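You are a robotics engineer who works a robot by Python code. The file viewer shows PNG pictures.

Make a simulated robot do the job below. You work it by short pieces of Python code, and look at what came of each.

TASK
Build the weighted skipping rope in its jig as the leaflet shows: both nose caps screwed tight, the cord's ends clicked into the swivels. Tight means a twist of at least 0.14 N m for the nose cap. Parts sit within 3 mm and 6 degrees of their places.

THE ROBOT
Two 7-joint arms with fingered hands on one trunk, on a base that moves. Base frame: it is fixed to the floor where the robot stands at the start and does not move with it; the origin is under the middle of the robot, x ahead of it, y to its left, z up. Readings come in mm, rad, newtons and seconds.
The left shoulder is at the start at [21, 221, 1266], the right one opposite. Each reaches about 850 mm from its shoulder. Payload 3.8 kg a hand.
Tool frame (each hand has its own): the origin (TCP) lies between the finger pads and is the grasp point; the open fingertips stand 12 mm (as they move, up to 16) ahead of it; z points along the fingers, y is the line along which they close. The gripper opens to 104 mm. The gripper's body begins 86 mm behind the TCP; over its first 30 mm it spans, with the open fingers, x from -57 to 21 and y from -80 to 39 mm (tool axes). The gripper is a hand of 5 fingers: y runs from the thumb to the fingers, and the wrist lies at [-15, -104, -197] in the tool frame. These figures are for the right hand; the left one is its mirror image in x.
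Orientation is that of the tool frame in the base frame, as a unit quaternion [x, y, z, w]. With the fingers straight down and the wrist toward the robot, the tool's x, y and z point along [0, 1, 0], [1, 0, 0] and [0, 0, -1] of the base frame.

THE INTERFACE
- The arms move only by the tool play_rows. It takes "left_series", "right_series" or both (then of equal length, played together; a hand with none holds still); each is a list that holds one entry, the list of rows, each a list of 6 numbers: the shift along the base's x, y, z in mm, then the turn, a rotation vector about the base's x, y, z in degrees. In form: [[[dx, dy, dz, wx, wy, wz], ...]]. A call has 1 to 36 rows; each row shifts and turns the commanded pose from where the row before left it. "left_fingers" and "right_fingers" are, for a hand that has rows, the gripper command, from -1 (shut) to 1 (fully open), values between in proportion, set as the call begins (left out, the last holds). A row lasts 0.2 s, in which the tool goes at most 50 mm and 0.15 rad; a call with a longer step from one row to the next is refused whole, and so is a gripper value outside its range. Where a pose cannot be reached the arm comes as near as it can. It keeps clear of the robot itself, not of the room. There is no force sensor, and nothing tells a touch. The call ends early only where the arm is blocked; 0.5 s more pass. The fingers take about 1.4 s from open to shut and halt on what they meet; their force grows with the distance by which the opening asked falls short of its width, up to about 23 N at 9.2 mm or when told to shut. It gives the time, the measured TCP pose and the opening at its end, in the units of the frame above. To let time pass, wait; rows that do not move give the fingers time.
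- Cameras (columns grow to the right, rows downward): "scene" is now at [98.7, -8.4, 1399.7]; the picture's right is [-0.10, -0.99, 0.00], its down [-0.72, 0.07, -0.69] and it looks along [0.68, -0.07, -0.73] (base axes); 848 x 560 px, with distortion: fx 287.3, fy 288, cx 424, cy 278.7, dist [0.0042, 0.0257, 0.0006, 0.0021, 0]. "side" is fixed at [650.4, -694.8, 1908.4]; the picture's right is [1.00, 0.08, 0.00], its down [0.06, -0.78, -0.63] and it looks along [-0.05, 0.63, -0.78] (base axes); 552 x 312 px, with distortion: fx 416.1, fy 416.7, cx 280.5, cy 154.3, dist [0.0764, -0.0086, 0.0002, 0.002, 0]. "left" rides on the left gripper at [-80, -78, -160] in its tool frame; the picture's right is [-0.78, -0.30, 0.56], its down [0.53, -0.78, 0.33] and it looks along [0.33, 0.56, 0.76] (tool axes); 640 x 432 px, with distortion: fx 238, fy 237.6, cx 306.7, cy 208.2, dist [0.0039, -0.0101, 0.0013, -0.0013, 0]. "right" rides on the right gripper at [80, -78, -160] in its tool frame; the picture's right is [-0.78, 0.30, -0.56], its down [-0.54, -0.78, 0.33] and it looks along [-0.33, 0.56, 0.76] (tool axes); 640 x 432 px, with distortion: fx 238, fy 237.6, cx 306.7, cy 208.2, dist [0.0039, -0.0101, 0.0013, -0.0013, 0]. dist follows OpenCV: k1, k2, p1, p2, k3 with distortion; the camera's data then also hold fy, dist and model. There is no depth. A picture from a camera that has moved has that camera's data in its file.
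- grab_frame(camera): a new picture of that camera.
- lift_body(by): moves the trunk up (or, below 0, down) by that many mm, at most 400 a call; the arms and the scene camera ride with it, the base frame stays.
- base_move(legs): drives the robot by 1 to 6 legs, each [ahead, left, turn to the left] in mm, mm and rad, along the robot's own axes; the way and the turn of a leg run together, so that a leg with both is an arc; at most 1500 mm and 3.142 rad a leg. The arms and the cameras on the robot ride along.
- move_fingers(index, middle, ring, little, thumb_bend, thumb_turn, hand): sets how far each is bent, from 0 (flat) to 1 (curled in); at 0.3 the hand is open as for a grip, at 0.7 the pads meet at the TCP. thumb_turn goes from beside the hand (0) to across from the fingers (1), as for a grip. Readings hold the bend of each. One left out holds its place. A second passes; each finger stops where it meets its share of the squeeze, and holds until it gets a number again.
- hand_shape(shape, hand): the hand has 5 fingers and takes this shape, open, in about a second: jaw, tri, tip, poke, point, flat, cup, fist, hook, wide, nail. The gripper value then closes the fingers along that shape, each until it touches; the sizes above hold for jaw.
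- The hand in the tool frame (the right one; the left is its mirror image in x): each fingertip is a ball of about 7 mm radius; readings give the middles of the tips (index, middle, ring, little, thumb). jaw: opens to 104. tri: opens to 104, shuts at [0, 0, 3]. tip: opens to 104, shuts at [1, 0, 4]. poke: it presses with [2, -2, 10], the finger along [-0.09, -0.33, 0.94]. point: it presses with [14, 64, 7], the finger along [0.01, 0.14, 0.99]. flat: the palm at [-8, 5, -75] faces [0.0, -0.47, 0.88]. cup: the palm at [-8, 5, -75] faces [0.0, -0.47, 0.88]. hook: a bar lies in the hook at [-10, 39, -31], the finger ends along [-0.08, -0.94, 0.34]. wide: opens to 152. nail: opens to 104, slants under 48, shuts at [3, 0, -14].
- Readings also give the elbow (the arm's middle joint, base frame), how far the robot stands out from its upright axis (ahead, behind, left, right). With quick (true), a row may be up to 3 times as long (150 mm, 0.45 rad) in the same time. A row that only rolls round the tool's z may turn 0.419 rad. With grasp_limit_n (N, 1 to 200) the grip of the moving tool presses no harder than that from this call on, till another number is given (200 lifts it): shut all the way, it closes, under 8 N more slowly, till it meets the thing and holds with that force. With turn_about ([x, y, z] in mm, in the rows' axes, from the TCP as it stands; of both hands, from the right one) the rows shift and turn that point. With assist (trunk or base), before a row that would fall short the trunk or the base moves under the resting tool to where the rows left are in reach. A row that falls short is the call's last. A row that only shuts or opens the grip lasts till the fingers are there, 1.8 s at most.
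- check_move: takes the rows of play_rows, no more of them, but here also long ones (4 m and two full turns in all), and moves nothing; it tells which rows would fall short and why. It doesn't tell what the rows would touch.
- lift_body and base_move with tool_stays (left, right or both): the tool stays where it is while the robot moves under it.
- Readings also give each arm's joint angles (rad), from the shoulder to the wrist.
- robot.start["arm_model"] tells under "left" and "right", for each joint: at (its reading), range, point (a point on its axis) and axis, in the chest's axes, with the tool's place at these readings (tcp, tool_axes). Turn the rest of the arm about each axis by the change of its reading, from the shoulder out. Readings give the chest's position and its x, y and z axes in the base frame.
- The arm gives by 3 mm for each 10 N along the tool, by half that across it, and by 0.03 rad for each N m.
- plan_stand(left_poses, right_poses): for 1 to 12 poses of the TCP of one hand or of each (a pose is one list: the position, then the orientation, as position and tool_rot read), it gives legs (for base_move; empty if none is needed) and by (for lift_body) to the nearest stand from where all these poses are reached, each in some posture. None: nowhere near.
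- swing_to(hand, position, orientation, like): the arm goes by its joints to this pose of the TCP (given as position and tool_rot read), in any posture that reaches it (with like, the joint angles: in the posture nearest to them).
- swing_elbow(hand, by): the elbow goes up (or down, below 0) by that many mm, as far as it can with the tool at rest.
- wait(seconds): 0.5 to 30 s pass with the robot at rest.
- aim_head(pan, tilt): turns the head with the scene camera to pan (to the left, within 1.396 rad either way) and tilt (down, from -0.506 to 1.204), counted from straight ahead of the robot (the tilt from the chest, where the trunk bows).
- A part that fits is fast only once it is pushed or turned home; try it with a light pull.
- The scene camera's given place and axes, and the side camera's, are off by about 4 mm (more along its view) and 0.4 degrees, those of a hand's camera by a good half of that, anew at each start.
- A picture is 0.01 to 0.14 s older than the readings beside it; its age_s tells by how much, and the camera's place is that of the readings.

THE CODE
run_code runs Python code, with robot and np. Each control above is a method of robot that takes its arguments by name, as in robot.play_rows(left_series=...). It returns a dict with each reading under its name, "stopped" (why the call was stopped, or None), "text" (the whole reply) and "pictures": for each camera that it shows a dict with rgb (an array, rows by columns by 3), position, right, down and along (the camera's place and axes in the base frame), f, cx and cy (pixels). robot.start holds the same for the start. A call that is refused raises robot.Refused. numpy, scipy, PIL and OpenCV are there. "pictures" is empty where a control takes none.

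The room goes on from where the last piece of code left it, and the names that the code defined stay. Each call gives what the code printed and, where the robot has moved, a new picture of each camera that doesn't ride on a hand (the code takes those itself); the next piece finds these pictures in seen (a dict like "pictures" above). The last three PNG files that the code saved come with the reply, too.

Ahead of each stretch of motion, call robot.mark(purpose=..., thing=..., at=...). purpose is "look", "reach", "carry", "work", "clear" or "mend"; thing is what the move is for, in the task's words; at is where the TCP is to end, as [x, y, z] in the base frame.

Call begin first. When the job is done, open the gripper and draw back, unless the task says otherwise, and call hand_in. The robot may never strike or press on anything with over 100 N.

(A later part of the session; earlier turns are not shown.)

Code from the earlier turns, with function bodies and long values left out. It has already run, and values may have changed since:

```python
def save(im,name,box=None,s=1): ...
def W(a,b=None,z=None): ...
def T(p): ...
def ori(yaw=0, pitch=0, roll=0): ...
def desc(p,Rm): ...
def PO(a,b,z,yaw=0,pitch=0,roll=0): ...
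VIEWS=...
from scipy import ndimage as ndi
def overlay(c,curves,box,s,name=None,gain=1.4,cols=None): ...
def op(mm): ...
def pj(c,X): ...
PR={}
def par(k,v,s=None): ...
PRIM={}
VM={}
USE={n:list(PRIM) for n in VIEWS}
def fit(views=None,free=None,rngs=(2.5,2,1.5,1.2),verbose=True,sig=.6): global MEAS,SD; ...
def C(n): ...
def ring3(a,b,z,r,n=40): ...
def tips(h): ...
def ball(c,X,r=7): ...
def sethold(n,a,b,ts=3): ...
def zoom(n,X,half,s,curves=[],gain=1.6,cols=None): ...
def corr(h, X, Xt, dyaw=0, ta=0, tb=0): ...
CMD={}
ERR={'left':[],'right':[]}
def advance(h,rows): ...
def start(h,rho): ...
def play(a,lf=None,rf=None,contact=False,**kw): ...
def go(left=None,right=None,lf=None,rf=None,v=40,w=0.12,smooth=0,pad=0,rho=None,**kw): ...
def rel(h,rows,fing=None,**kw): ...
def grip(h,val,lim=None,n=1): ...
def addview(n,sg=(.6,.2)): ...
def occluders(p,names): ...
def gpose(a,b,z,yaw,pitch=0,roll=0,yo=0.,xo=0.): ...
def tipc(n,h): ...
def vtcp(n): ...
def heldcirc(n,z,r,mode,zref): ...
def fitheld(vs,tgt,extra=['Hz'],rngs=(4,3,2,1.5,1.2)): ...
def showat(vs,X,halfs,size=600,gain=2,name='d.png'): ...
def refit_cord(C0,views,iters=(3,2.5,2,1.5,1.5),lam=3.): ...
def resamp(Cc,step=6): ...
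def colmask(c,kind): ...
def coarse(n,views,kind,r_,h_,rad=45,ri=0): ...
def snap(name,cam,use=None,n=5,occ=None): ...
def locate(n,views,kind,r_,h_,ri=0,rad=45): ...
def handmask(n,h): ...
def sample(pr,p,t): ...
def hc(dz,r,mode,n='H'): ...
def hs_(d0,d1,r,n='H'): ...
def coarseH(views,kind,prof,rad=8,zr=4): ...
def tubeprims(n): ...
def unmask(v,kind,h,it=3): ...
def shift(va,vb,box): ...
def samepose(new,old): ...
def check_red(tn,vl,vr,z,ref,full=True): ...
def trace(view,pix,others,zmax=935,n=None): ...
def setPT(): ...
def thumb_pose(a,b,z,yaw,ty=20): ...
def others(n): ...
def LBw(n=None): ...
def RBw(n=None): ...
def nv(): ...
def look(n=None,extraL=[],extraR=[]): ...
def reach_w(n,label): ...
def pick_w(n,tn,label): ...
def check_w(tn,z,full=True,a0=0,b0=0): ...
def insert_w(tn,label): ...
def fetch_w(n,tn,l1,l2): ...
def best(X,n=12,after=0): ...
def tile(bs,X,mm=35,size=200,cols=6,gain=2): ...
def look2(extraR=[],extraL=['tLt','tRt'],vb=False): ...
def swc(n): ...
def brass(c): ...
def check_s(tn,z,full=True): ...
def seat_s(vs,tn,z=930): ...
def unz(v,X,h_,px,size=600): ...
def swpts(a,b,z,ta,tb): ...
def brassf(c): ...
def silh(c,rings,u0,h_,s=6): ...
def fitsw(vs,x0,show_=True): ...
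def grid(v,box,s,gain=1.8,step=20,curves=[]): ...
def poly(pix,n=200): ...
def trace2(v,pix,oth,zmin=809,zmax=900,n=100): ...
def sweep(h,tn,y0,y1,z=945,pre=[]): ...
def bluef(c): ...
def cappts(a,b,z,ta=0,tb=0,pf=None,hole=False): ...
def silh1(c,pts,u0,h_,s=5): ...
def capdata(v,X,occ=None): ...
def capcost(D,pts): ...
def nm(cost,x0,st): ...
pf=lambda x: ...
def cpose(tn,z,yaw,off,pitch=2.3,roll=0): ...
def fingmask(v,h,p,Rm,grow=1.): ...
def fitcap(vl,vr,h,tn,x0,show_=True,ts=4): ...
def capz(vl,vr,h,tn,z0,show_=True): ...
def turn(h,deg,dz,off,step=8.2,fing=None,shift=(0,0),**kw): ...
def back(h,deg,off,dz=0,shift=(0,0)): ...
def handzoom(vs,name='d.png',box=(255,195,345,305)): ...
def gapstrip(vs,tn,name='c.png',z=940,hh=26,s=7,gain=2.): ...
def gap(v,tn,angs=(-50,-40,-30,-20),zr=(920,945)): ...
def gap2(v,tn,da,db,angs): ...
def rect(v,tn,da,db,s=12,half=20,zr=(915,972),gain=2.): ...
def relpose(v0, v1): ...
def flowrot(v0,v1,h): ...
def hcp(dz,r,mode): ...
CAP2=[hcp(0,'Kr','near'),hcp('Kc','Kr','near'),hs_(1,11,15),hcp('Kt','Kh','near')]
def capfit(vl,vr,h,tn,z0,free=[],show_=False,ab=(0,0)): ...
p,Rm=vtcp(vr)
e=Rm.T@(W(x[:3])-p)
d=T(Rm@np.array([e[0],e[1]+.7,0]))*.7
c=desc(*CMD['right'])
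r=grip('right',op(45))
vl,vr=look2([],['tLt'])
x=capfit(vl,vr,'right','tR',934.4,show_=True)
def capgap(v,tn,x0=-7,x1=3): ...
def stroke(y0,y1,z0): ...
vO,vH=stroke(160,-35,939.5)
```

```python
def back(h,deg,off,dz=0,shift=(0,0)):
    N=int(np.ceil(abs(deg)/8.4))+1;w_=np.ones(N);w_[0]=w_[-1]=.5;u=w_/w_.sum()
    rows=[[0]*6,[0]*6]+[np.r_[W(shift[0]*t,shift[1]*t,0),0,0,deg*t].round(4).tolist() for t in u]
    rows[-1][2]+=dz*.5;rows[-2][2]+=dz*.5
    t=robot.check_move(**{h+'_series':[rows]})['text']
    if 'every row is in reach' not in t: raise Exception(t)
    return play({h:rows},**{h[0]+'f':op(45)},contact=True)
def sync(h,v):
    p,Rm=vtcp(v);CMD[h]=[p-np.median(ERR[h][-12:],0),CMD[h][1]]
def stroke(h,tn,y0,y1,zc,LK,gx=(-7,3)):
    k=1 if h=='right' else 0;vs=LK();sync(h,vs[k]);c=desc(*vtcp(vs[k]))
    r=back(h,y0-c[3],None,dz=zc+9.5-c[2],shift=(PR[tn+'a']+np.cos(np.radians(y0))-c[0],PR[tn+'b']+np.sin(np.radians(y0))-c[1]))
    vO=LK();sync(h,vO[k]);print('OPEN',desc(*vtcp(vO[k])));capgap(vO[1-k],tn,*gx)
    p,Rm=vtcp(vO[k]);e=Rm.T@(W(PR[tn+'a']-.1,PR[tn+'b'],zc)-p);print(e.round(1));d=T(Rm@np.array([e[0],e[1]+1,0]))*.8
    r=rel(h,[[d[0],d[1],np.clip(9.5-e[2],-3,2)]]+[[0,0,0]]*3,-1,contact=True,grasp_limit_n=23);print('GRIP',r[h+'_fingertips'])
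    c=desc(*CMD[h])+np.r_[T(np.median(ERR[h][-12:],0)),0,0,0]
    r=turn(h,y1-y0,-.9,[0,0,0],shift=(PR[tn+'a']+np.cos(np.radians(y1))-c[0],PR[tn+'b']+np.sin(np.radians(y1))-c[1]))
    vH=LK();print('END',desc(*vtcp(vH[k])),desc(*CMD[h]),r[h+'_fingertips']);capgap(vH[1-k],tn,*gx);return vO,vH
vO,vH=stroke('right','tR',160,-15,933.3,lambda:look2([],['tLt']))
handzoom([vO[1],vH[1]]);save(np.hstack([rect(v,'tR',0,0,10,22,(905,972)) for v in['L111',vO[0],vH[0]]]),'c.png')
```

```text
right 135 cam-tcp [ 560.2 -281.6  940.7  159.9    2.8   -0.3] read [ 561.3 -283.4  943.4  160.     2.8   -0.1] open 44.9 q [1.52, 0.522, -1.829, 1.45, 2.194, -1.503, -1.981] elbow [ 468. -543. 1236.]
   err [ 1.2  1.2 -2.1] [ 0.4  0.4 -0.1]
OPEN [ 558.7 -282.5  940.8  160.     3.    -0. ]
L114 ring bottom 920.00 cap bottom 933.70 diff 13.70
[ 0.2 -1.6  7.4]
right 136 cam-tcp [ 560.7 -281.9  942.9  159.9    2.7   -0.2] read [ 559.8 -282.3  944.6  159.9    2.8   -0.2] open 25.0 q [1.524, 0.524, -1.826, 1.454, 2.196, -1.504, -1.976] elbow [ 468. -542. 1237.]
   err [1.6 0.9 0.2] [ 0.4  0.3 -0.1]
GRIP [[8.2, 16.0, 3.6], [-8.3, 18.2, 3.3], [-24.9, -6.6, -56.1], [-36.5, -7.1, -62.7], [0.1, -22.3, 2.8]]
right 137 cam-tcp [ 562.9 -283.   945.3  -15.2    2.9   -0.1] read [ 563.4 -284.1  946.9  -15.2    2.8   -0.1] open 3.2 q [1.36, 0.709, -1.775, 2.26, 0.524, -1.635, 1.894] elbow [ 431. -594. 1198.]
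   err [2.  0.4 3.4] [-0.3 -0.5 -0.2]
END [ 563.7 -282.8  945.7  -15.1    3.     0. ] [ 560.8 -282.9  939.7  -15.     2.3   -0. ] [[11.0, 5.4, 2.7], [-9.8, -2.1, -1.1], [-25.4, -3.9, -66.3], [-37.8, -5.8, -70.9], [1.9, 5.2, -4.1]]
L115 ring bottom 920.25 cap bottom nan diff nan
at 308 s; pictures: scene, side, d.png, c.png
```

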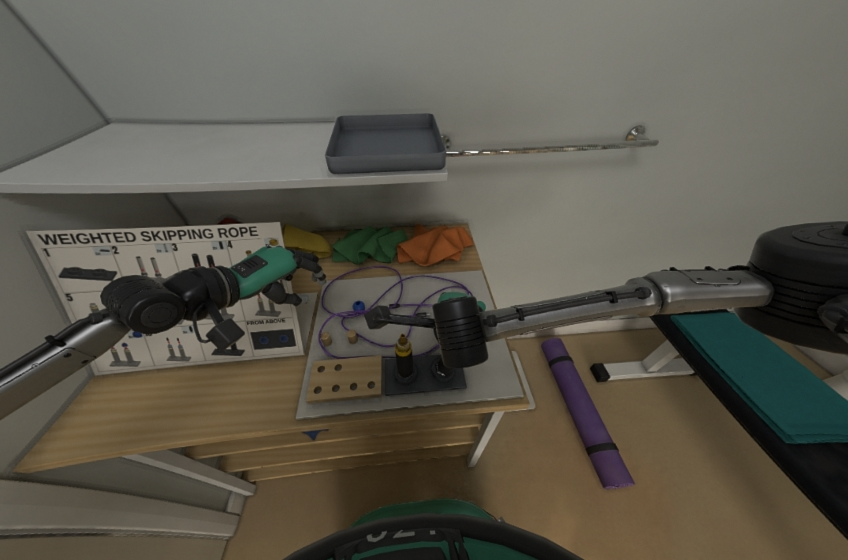

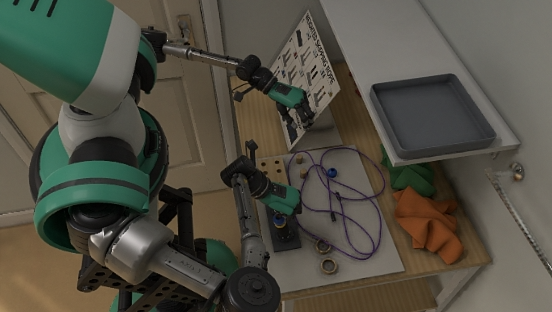

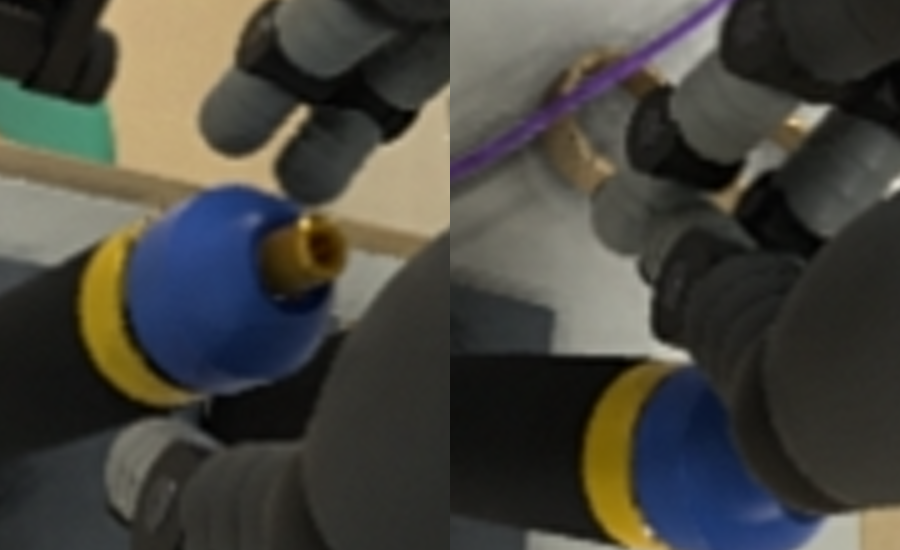

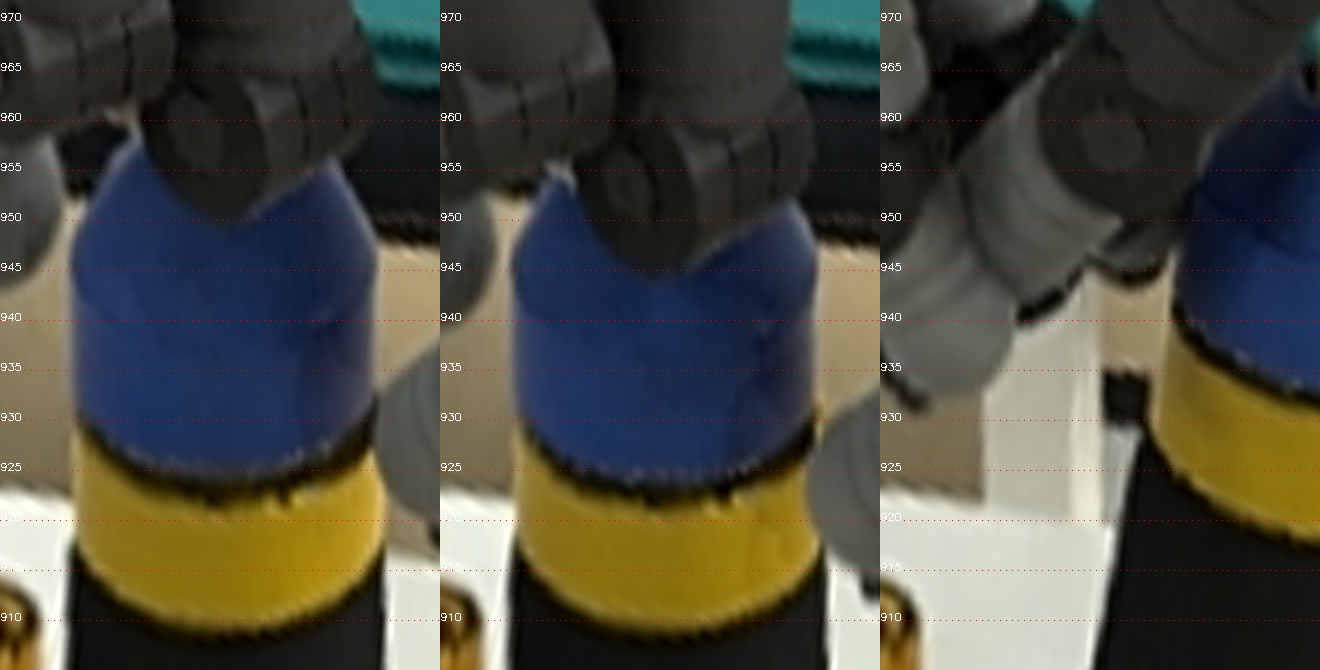

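```python
vl,vr=vH
save(np.hstack([overlay(C(vl),[],(490,10,640,290),3.3,None,2,None)[:920],overlay(C(vr),[],(150,170,400,400),4,None,2.2,None)[:920]]),'c.png')
snap('S115','scene',[]);snap('D115','side',[])
save(np.hstack([overlay(C('S115'),[],(380,290,500,400),5,None,2,None),overlay(C('D115'),[],(240,165,340,275),5,None,2,None)]),'d.png')
print(T(tips('right')).round(1))
```

```text
[[ 571.1 -273.8  942.8]
 [ 558.2 -291.9  946.3]
 [ 549.2 -305.4 1011.3]
 [ 543.9 -316.8 1015.9]
 [ 568.2 -282.4  949.6]]
at 308 s; pictures: c.png, d.png
```

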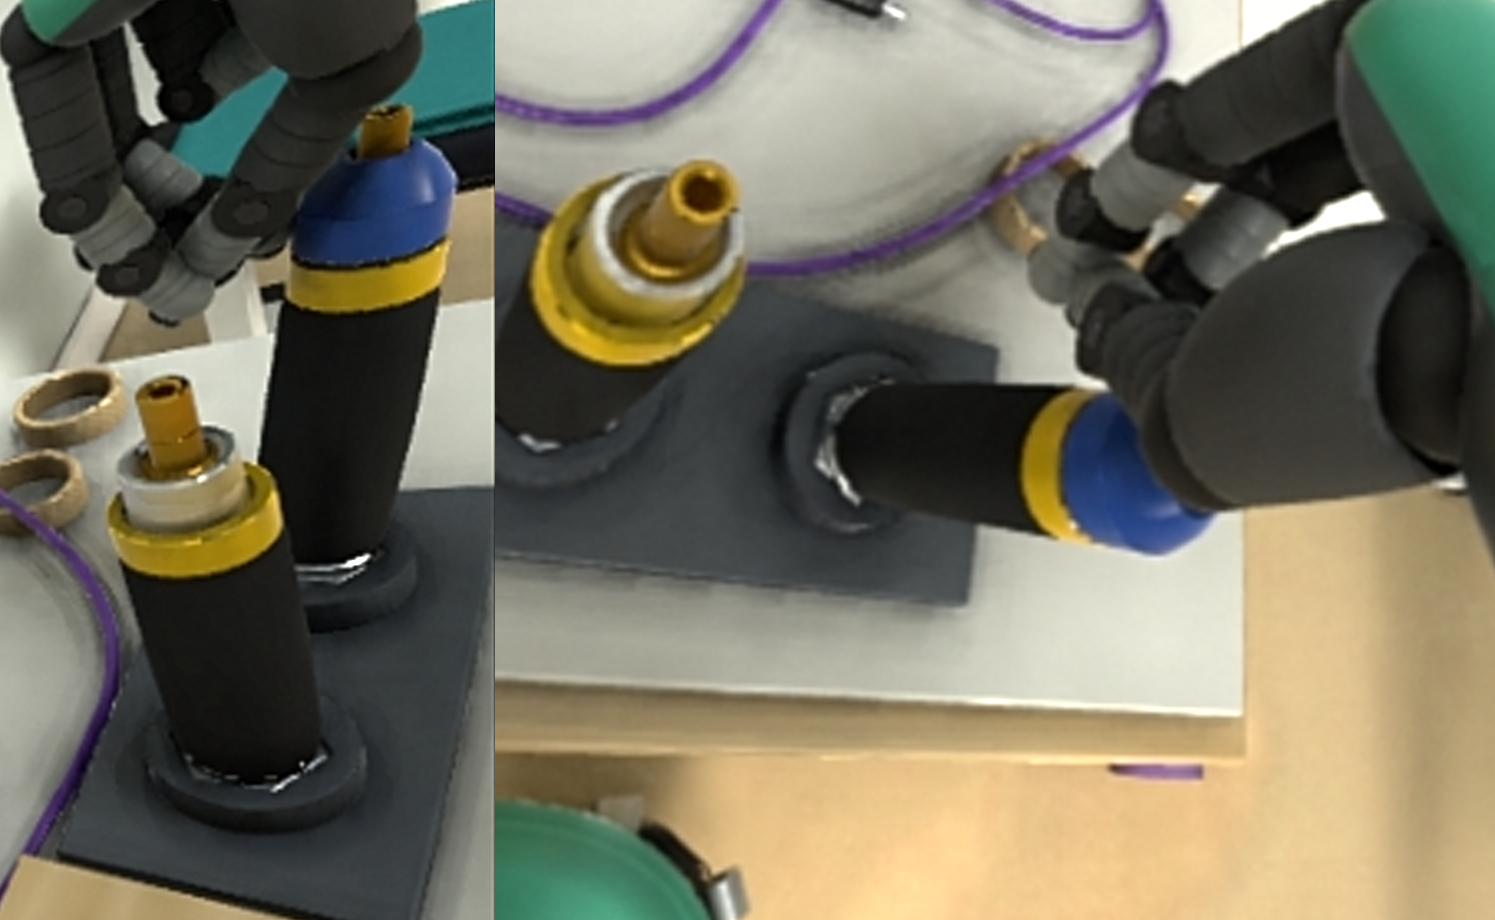

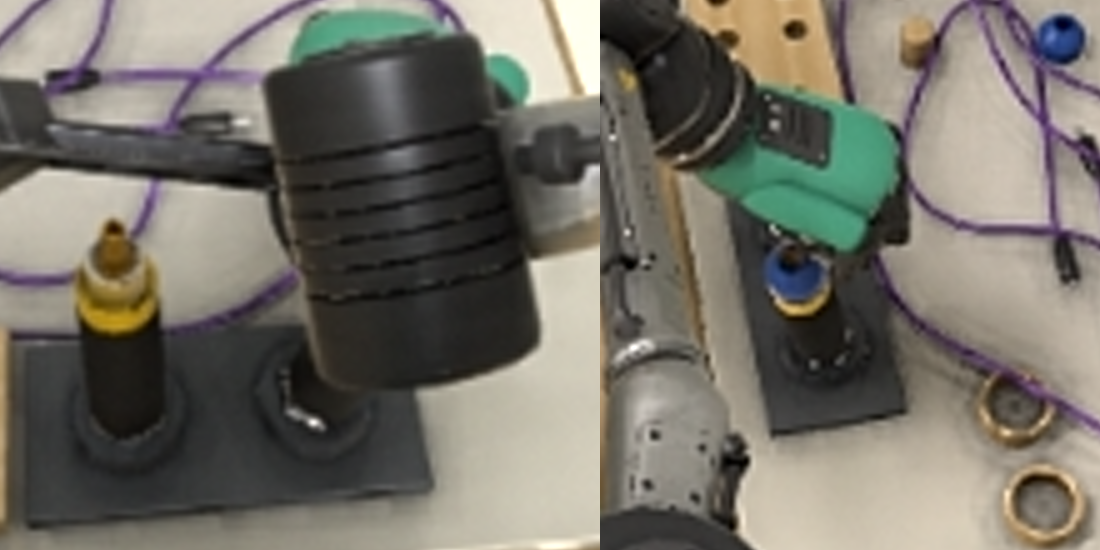

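```python
p,Rm=vtcp(vr);D=[]
for v in(vl,vr):
    a=VIEWS[v][1]['rgb'].astype(float);b=bluef(C(v))>.5;fm=fingmask(v,'right',p,Rm,3)&~ndi.binary_erosion(b,iterations=1)
    if v==vr: fm|=handmask(v,'right')&~b
    D.append(capdata(v,[533,-292,946],fm))
D.append(capdata('D115',[533,-292,946]))
x=nm(lambda x:capcost(D[:2],cappts(x[0],x[1],x[2],(x[0]-PR['tRa'])/118*57.3,(x[1]-PR['tRb'])/118*57.3)),[535,-292,935],[3,3,2]);ta,tb=(x[0]-PR['tRa'])/118*57.3,(x[1]-PR['tRb'])/118*57.3;print(x,ta,tb)
print('cap in tool',[(Rm.T@(W(q.mean(0))-p)).round(1) for q in cappts(*x,ta,tb)])
cv=[W(q) for q in cappts(*x,ta,tb,hole=True)]
save(np.hstack([zoom(v,W(x[0],x[1],x[2]+10),50,6,cv+[ball(C(v),t) for t in tips('right')[[0,1,4]]],2) for v in(vl,vr)]),'c.png')
X=W(PR['tRa'],PR['tRb'],826)
save(np.hstack([zoom(v,X,30,10,[],3.2) for v in('L110',vl)]),'d.png');save(np.hstack([zoom(v,X,30,10,[],3.2) for v in('R110',vr)]),'e.png')
print({k:round(v,1) for k,v in PR.items() if k[:4]=='sock' or k[:2] in('zs','rs','zj')})
```

```text
[ 540.92608181 -300.75489468  931.42309046] -9.193624098844309 -8.572060217044951
cap in tool [array([-23.3, -18.1,  13.4]), array([-25.3, -18.8,   2.6]), array([-26.5, -19.2,  -3.8]), array([-27.7, -19.6, -10.2])]
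{'sockLa': np.float64(559.7), 'sockLb': np.float64(-203.0), 'sockRa': np.float64(559.4), 'sockRb': np.float64(-282.8), 'zj': np.float64(815.1), 'zs': np.float64(830.1), 'rs': np.float64(23.7), 'zsl': np.float64(893.1), 'rsl': np.float64(16.0), 'rsi': np.float64(13.4), 'zsl0': np.float64(812.1), 'zsli': np.float64(897.5), 'zs2': 836.0}
at 308 s; pictures: c.png, d.png, e.png
```

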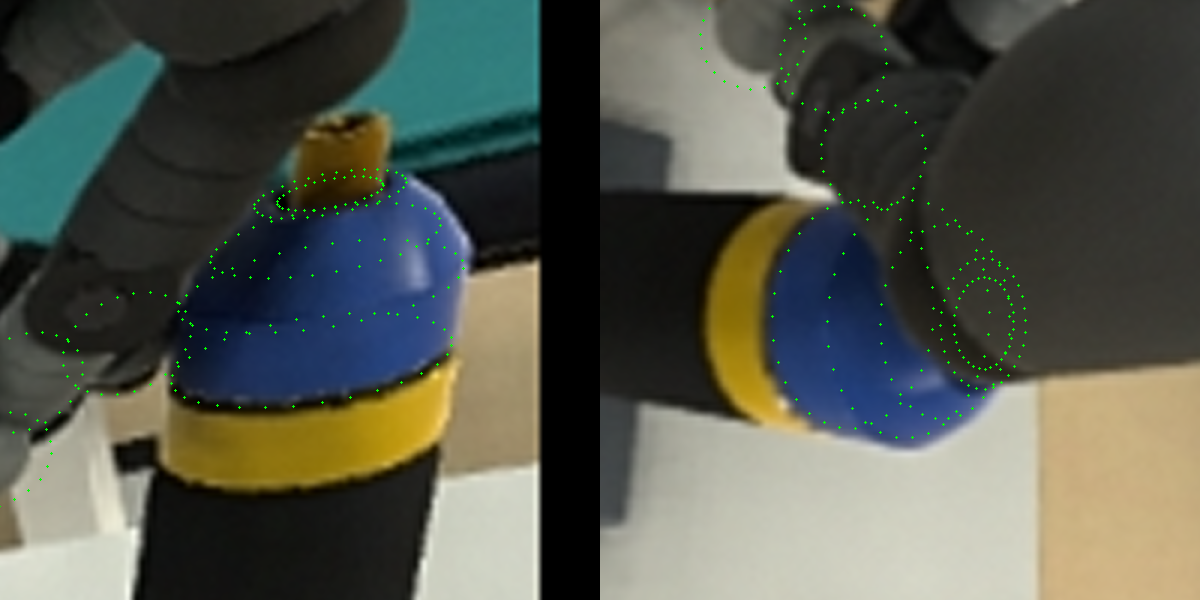

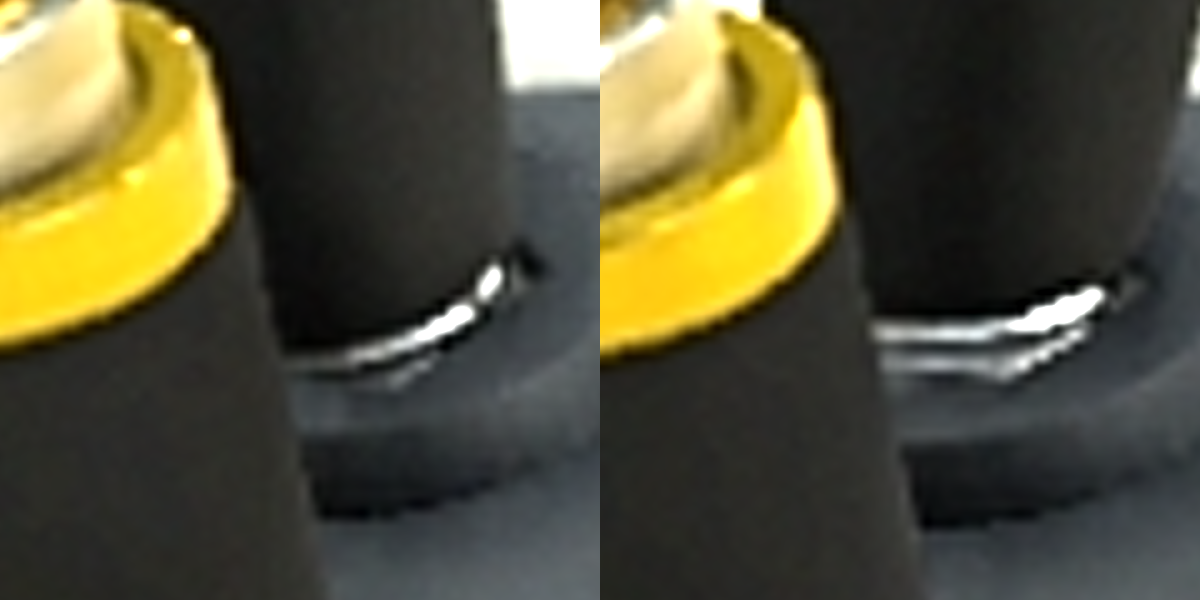

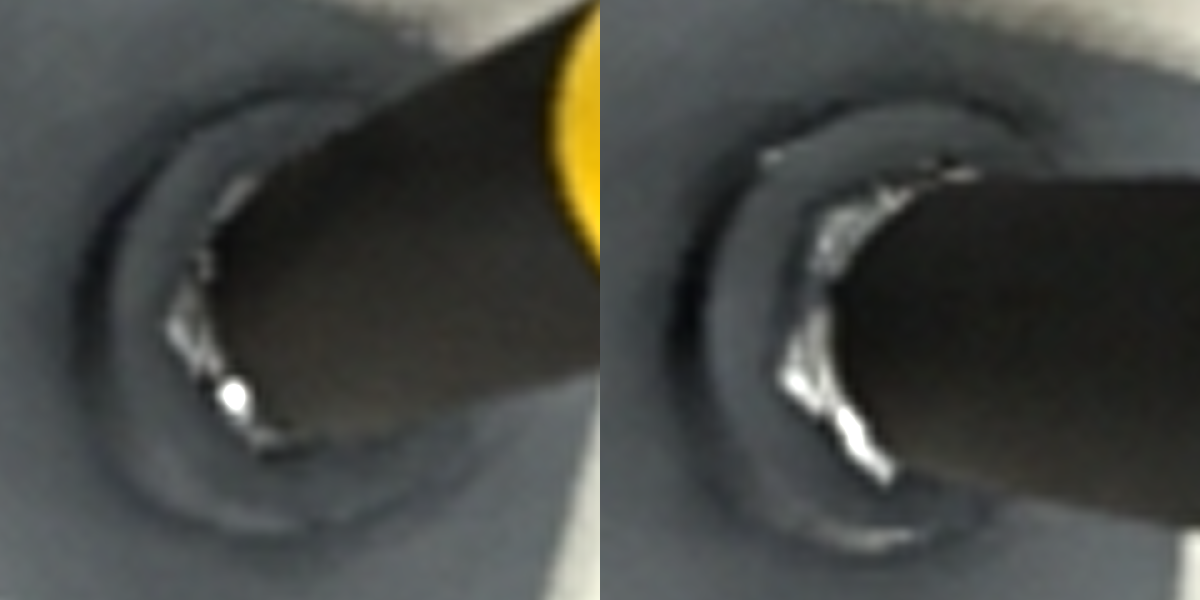

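```python
sync('right',vr)
robot.mark(purpose='mend',thing='let the right core come upright',at=W(590,-260,948).tolist())
r=rel('right',[[1.5,1.4,0]]+[[3.2,3,.2]]*7+[[1.6,1.5,0]],contact=True)
vl,vr=look2([],['tLt']);print(desc(*vtcp(vr)),r['right_fingertips'])
cv=[ring3(PR['tRa'],PR['tRb'],931,15.6,30),ring3(PR['tLa'],PR['tLb'],931,15.6,30)]
save(np.hstack([overlay(C(vl),cv,(490,10,640,290),3.3,None,2,None)[:920],overlay(C(vr),cv,(150,190,400,420),4,None,2.2,None)[:920]]),'c.png')
```

```text
right 138 cam-tcp [ 588.1 -258.   945.3  -14.8    2.5   -0.3] read [ 589.2 -258.4  945.3  -14.9    2.6   -0.2] open 0.1 q [1.37, 0.607, -1.754, 2.135, 0.569, -1.613, 1.868] elbow [ 447. -567. 1200.]
   err [-1.1  0.9 -1.9] [-0.3 -0.1  0.2]
[ 588.5 -258.3  944.9  -14.9    2.5   -0.3] [[5.8, 0.5, 3.3], [-9.9, -8.3, -3.9], [-25.4, -3.9, -66.3], [-37.8, -5.8, -70.9], [-1.0, 7.9, -2.2]]
at 310 s; pictures: scene, side, c.png
```

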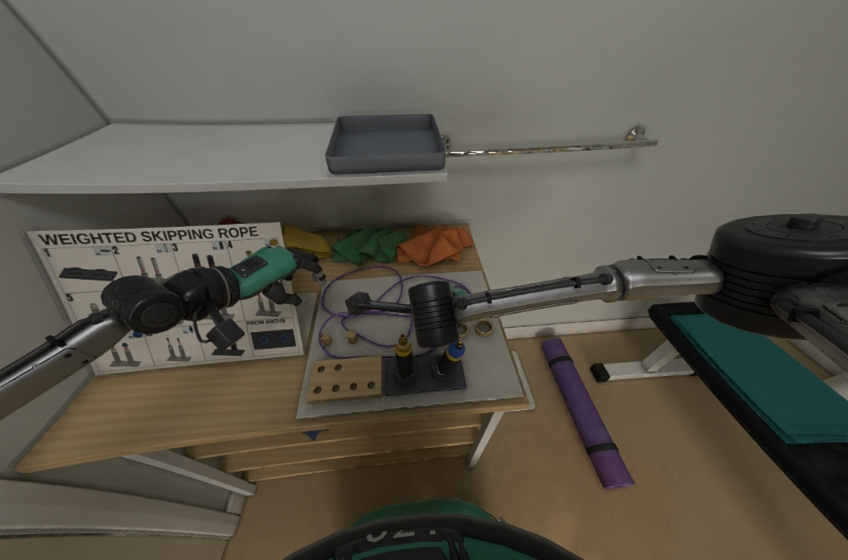

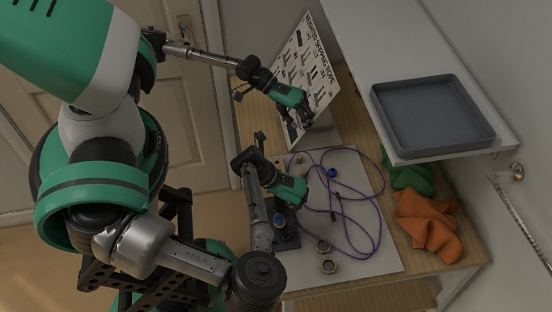

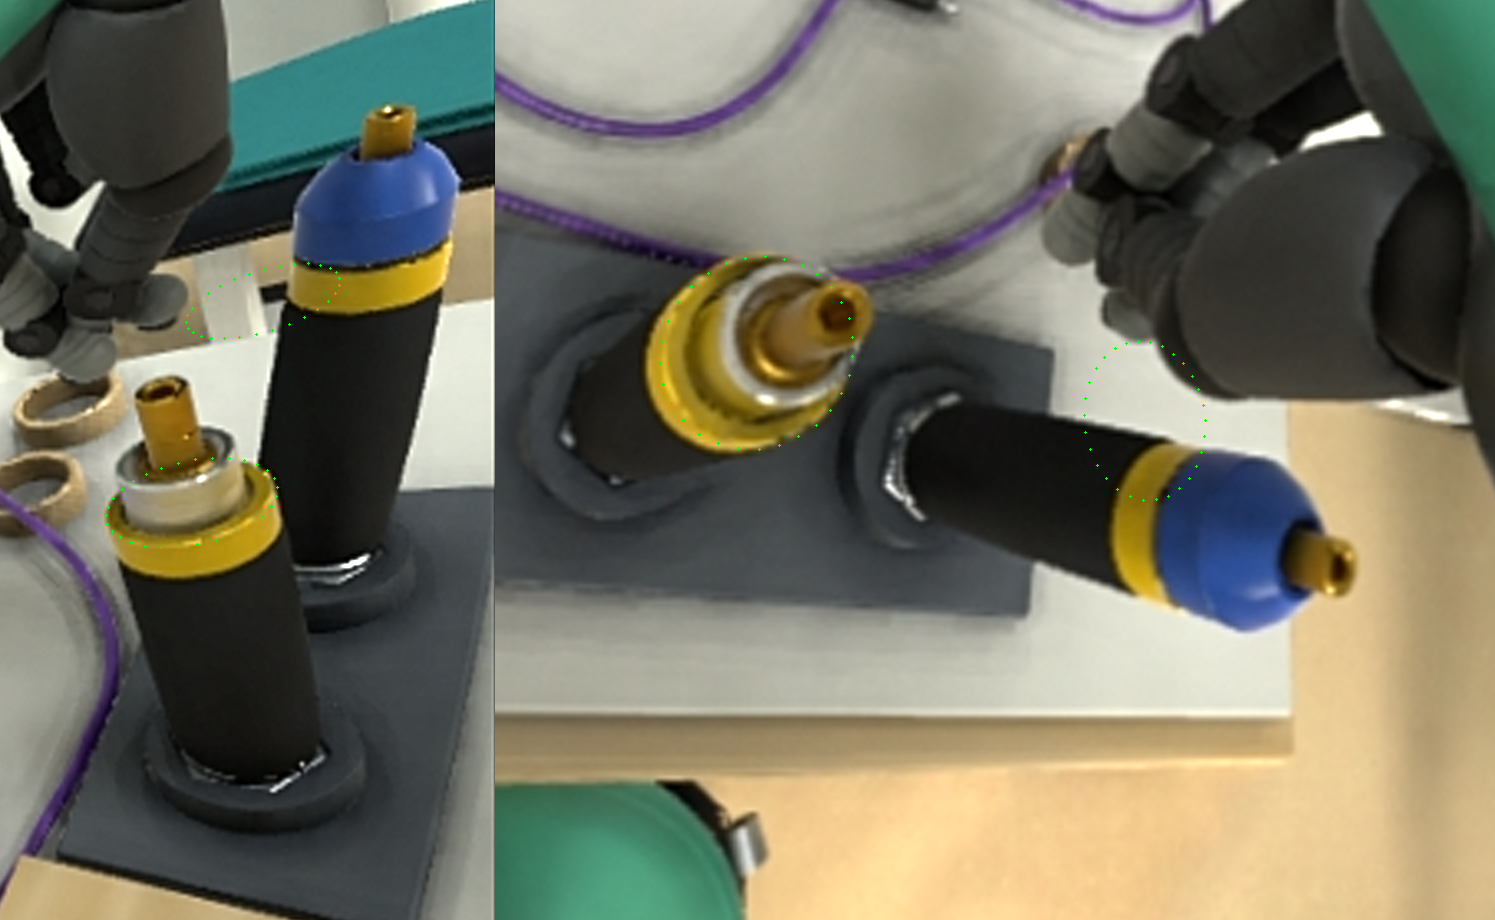

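```python
snap('S116','scene',[])
D=[capdata(v,[538,-300,944]) for v in(vl,vr)]
x=nm(lambda x:capcost(D,cappts(*x,pf=[15,12,12.3,18,7.8,24])),[540,-299,932,-9,-8],[2,2,2,2,2]);print(x.round(1))
keep={v:VM[v] for v in(vl,vr)};us={v:USE[v] for v in(vl,vr)}
for v in(vl,vr): VM[v]=np.zeros_like(VM[v]);USE[v]=['H']
sethold('H',x[0],x[1],20);par('Hz',x[2],3);PR['Hta'],PR['Htb']=x[3:]
PRIM['H']=CAP2+[hs_(-85,-18,16),hc(-13.5,15.6,'near')]
fit([vl,vr],free=['Ha','Hb','Hz','Hta','Htb'],rngs=(3,2.5,2,1.5,1.2))
for v in(vl,vr): USE[v]=us[v];VM[v]=keep[v]
x=np.array([PR['H'+k] for k in('a','b','z','ta','tb')]);showat([vl,vr],[x[0]+6,x[1]+6,x[2]-30],[70,75],gain=2.2,name='e.png')
print('foot at 823:',x[:2]-x[3:]/57.3*(x[2]-823))
```

```text
[ 540.1 -296.1  930.6   -8.6  -29.4]
L116 54 mad 0.32 [ 0.29  0.05  0.16  0.07 -0.07 -0.18]
R116 57 mad 0.31 [-0.08 -0.31  0.59  0.05 -0.04 -0.01]
Ha 540.0(0.1), Hb -298.3(0.4), Hta -10.0(0.1), Htb -9.8(0.9), Hz 931.7(0.4)
foot at 823: [ 558.96296653 -279.73205133]
at 310 s; pictures: e.png
```

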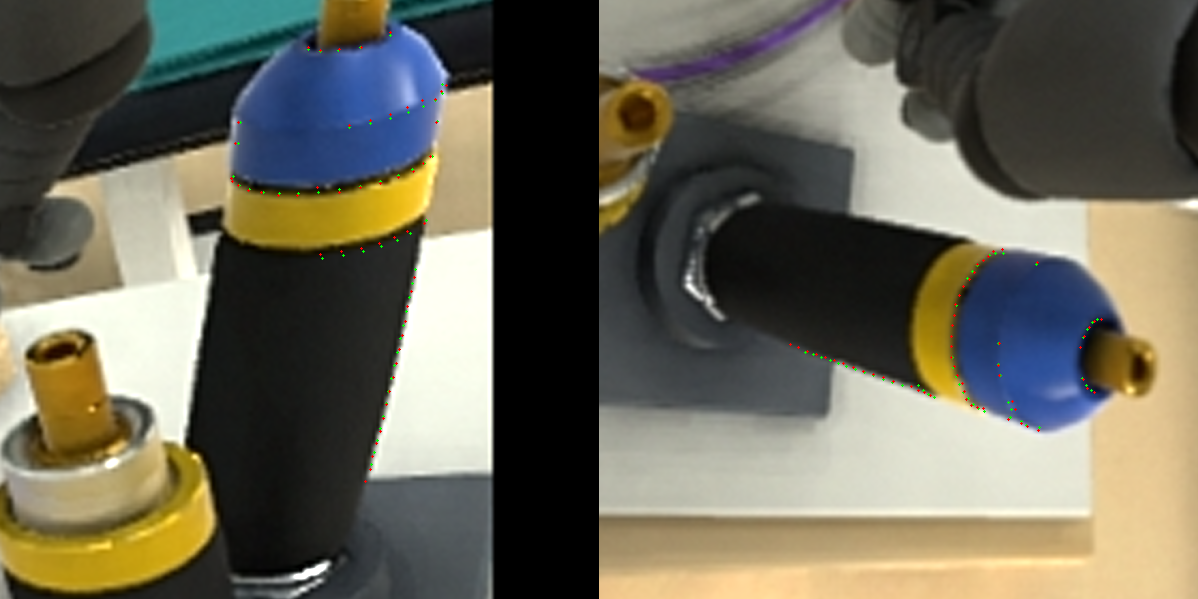

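```python
Xc=np.array([540.,-298.,932.]);Rg=ori(37,12.5);tg=(W(Xc)-Rg@np.array([0,-.8,9.8]),Rg);ax=-Rg[:,2]
robot.mark(purpose='mend',thing='straighten the right core',at=tg[0].tolist())
sync('right',vr)
r=go(right=[PO(590,-258,975,-10,3),PO(570,-280,992,15,8),(tg[0]+ax*46,Rg),(tg[0]+ax*20,Rg),tg],rf=op(50),v=16,w=.12,contact=True)
vl,vr=look2([],['tLt']);p,Rm=vtcp(vr);print(desc(p,Rm),Rm.T@(W(Xc)-p),r['right_fingertips'])
cv=[W(q) for q in cappts(*Xc,-10,-7.8,hole=True)]
save(np.hstack([zoom(v,W(Xc+[0,0,10]),50,6,cv,2) for v in(vl,vr)]),'c.png')
```

```text
right 139 cam-tcp [ 537.6 -297.8  942.    37.2   12.6   -0.2] read [ 537.9 -300.4  943.6   37.2   12.7   -0.2] open 48.8 q [1.389, 1.211, -1.948, 2.407, 0.244, -0.674, 1.147] elbow [ 321. -687. 1231.]
   err [-1.3  1.   0.3] [-0.1 -0.2  0.2]
[ 537.8 -297.7  941.9   37.2   12.6   -0.2] [-1.50365223 -0.60426598 10.00287975] [[8.3, 32.5, 3.7], [-9.5, 32.0, 4.2], [-24.7, -7.1, -55.0], [-36.5, -8.1, -61.6], [-0.4, -32.5, 2.6]]
at 313 s; pictures: scene, side, c.png
```

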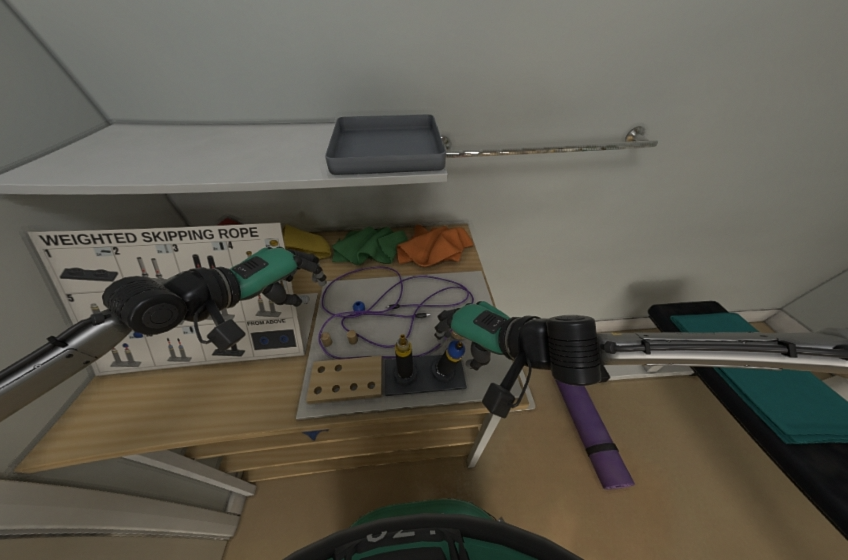

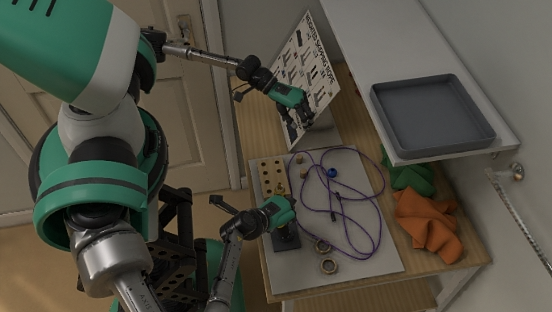

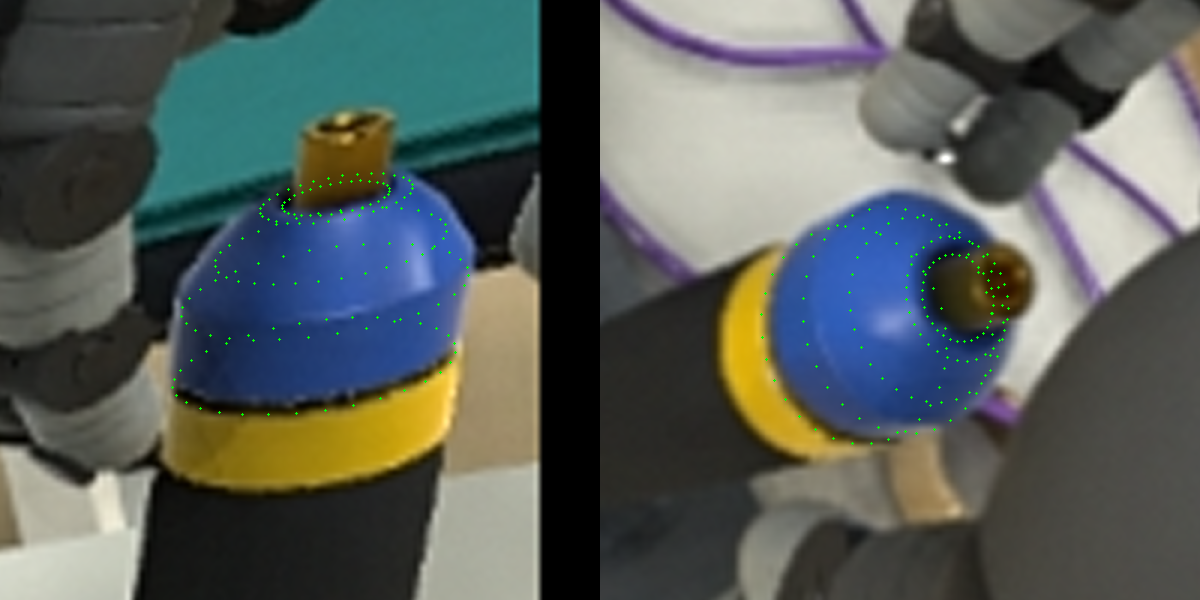

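```python
sync('right',vr)
r=rel('right',[[1.9,-.3,.8]]+[[0,0,0]]*4,-1,contact=True,grasp_limit_n=10);print(r['right_fingertips'])
assert 18<r['right_opening']<30
vl,vr=look2([],['tLt']);sync('right',vr);p,Rm=vtcp(vr);o_=Rm.T@(W(540.5,-297.3,933.7)-p);print(o_);o_=np.array([0,-1,o_[2]])
wp=[(W(550.2,-290.2,934.2)-ori(37,6.3)@o_,ori(37,6.3)),(W(560.2,-282.9,932.6)-ori(37,0)@o_,ori(37,0))]
r=go(right=wp,v=4,w=.04,contact=True,rho=1);print(r['right_fingertips'])
vl,vr=look2([],['tLt']);print(desc(*vtcp(vr)));capgap(vl,'tR',-2,7)
cv=[ring3(PR['tRa'],PR['tRb'],931,15.6,30),ring3(PR['tLa'],PR['tLb'],931,15.6,30)]
save(np.hstack([overlay(C(vl),cv,(490,10,640,290),3.3,None,2,None)[:920],overlay(C(vr),cv,(150,140,400,370),4,None,2.2,None)[:920]]),'c.png')
```

```text
right 140 cam-tcp [ 541.3 -297.8  942.6   37.2   12.7   -0.3] read [ 540.5 -299.7  945.5   37.2   12.5   -0.1] open 24.0 q [1.393, 1.213, -1.946, 2.403, 0.255, -0.67, 1.14] elbow [ 322. -689. 1232.]
   err [ 1.6  0.2 -0. ] [-0.1 -0.3  0.1]
[[10.0, 18.8, 5.0], [-9.1, 17.5, 4.7], [-24.7, -7.1, -55.0], [-36.5, -8.1, -61.6], [0.4, -22.0, 2.6]]
[ 1.08904    -1.49683435  9.33150951]
right 141 cam-tcp [ 559.2 -284.2  942.8   37.3    0.3    0. ] read [ 559.9 -284.6  944.8   37.3    0.4    0. ] open 22.5 q [1.546, 1.0, -1.943, 2.262, 0.724, -0.806, 0.948] elbow [ 380. -650. 1246.]
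   err [-1.2 -1.2  0.4] [ 0.2 -0.2  0.3]
[[8.7, 18.0, 4.3], [-8.9, 17.0, 4.9], [-24.8, -4.4, -65.1], [-36.6, -6.4, -70.6], [0.6, -20.2, 3.6]]
[ 559.4 -283.6  942.4   37.3    0.3    0. ]
L119 ring bottom 920.15 cap bottom 933.70 diff 13.55
at 317 s; pictures: scene, side, c.png
```

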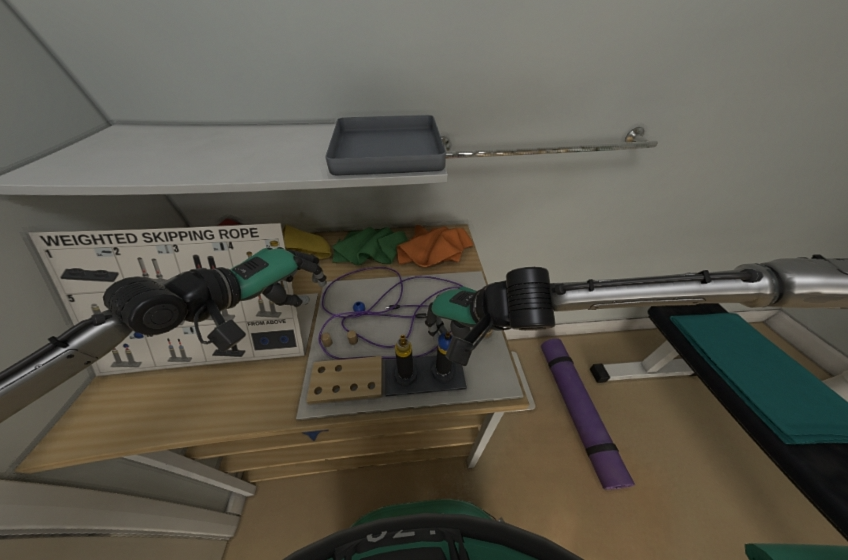

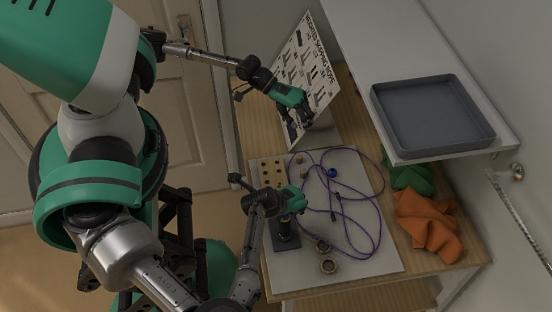

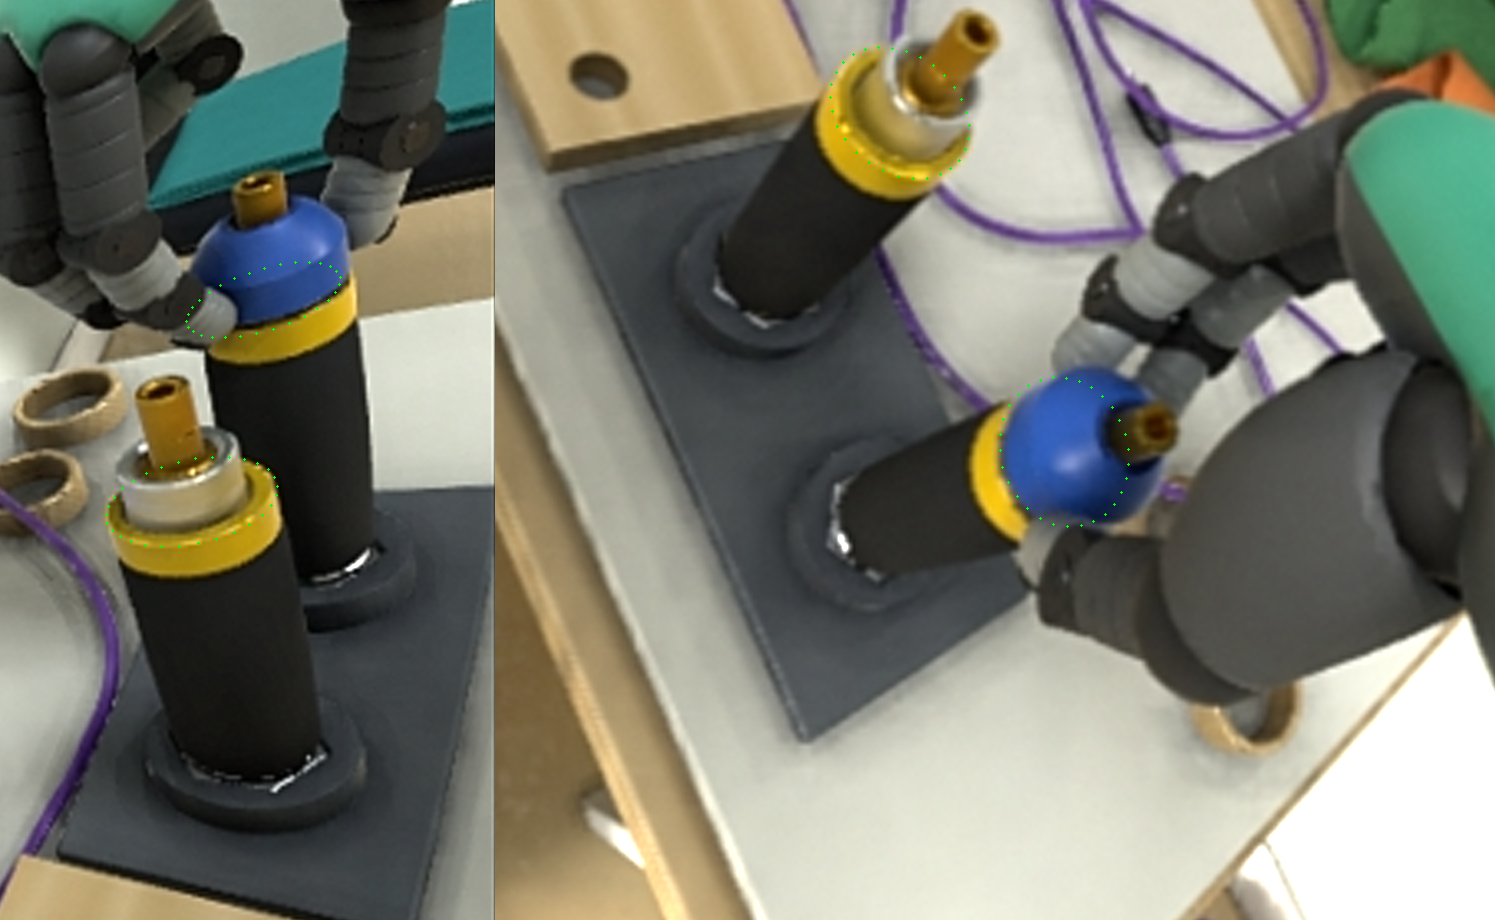

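```python
sync('right',vr);vA=(vl,vr)
robot.mark(purpose='work',thing='check the right nose cap is tight',at=W(560.5,-283,942).tolist())
r=rel('right',[[1.2,.3,-.3],[0,0,0]],-1,contact=True,grasp_limit_n=23);print(r['right_fingertips'])
vB=look2([],['tLt'])
r=rel('right',[[0,0,0,0,0,-4],[0,0,0,0,0,-8],[0,0,0,0,0,-8],[0,0,0,0,0,-6]],contact=True);print(r['right_fingertips'])
vl,vr=look2([],['tLt']);print(desc(*vtcp(vB[1])),desc(*vtcp(vr)));capgap(vB[0],'tR',-2,7);capgap(vl,'tR',-2,7)
handzoom([vA[1],vB[1],vr]);save(np.hstack([rect(v,'tR',0,0,10,22,(905,972)) for v in['L114',vB[0],vl]]),'c.png')
```

```text
right 142 cam-tcp [ 561.3 -283.   943.3   37.2    0.4   -0.1] read [ 561.8 -285.1  943.7   37.3    0.4    0. ] open 20.1 q [1.546, 0.998, -1.943, 2.257, 0.726, -0.803, 0.946] elbow [ 377. -653. 1248.]
   err [0.7 0.3 1.2] [ 0.2 -0.4  0.2]
[[10.5, 18.2, 3.9], [-9.1, 15.9, 2.5], [-25.6, -3.6, -64.8], [-36.6, -6.4, -70.6], [-0.2, -20.3, 2.7]]
right 143 cam-tcp [ 560.5 -281.8  942.1   11.4    0.4    0.2] read [ 561.1 -282.6  944.3   11.5    0.4    0.2] open 19.5 q [1.454, 0.892, -1.866, 2.306, 0.541, -1.197, 1.48] elbow [ 400. -632. 1228.]
   err [-0.1  1.5 -0.1] [ 0.3 -0.3  0.4]
[[8.9, 15.7, 3.8], [-8.8, 18.1, 2.7], [-24.9, -4.1, -65.4], [-36.6, -6.4, -70.6], [-7.0, -18.7, 1.7]]
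[ 560.3 -283.3  942.5   37.2    0.2    0. ] [ 560.6 -282.1  942.1   11.4    0.3    0.2]
L120 ring bottom 919.45 cap bottom 933.10 diff 13.65
L121 ring bottom 921.20 cap bottom 935.00 diff 13.80
at 319 s; pictures: scene, side, d.png, c.png
```

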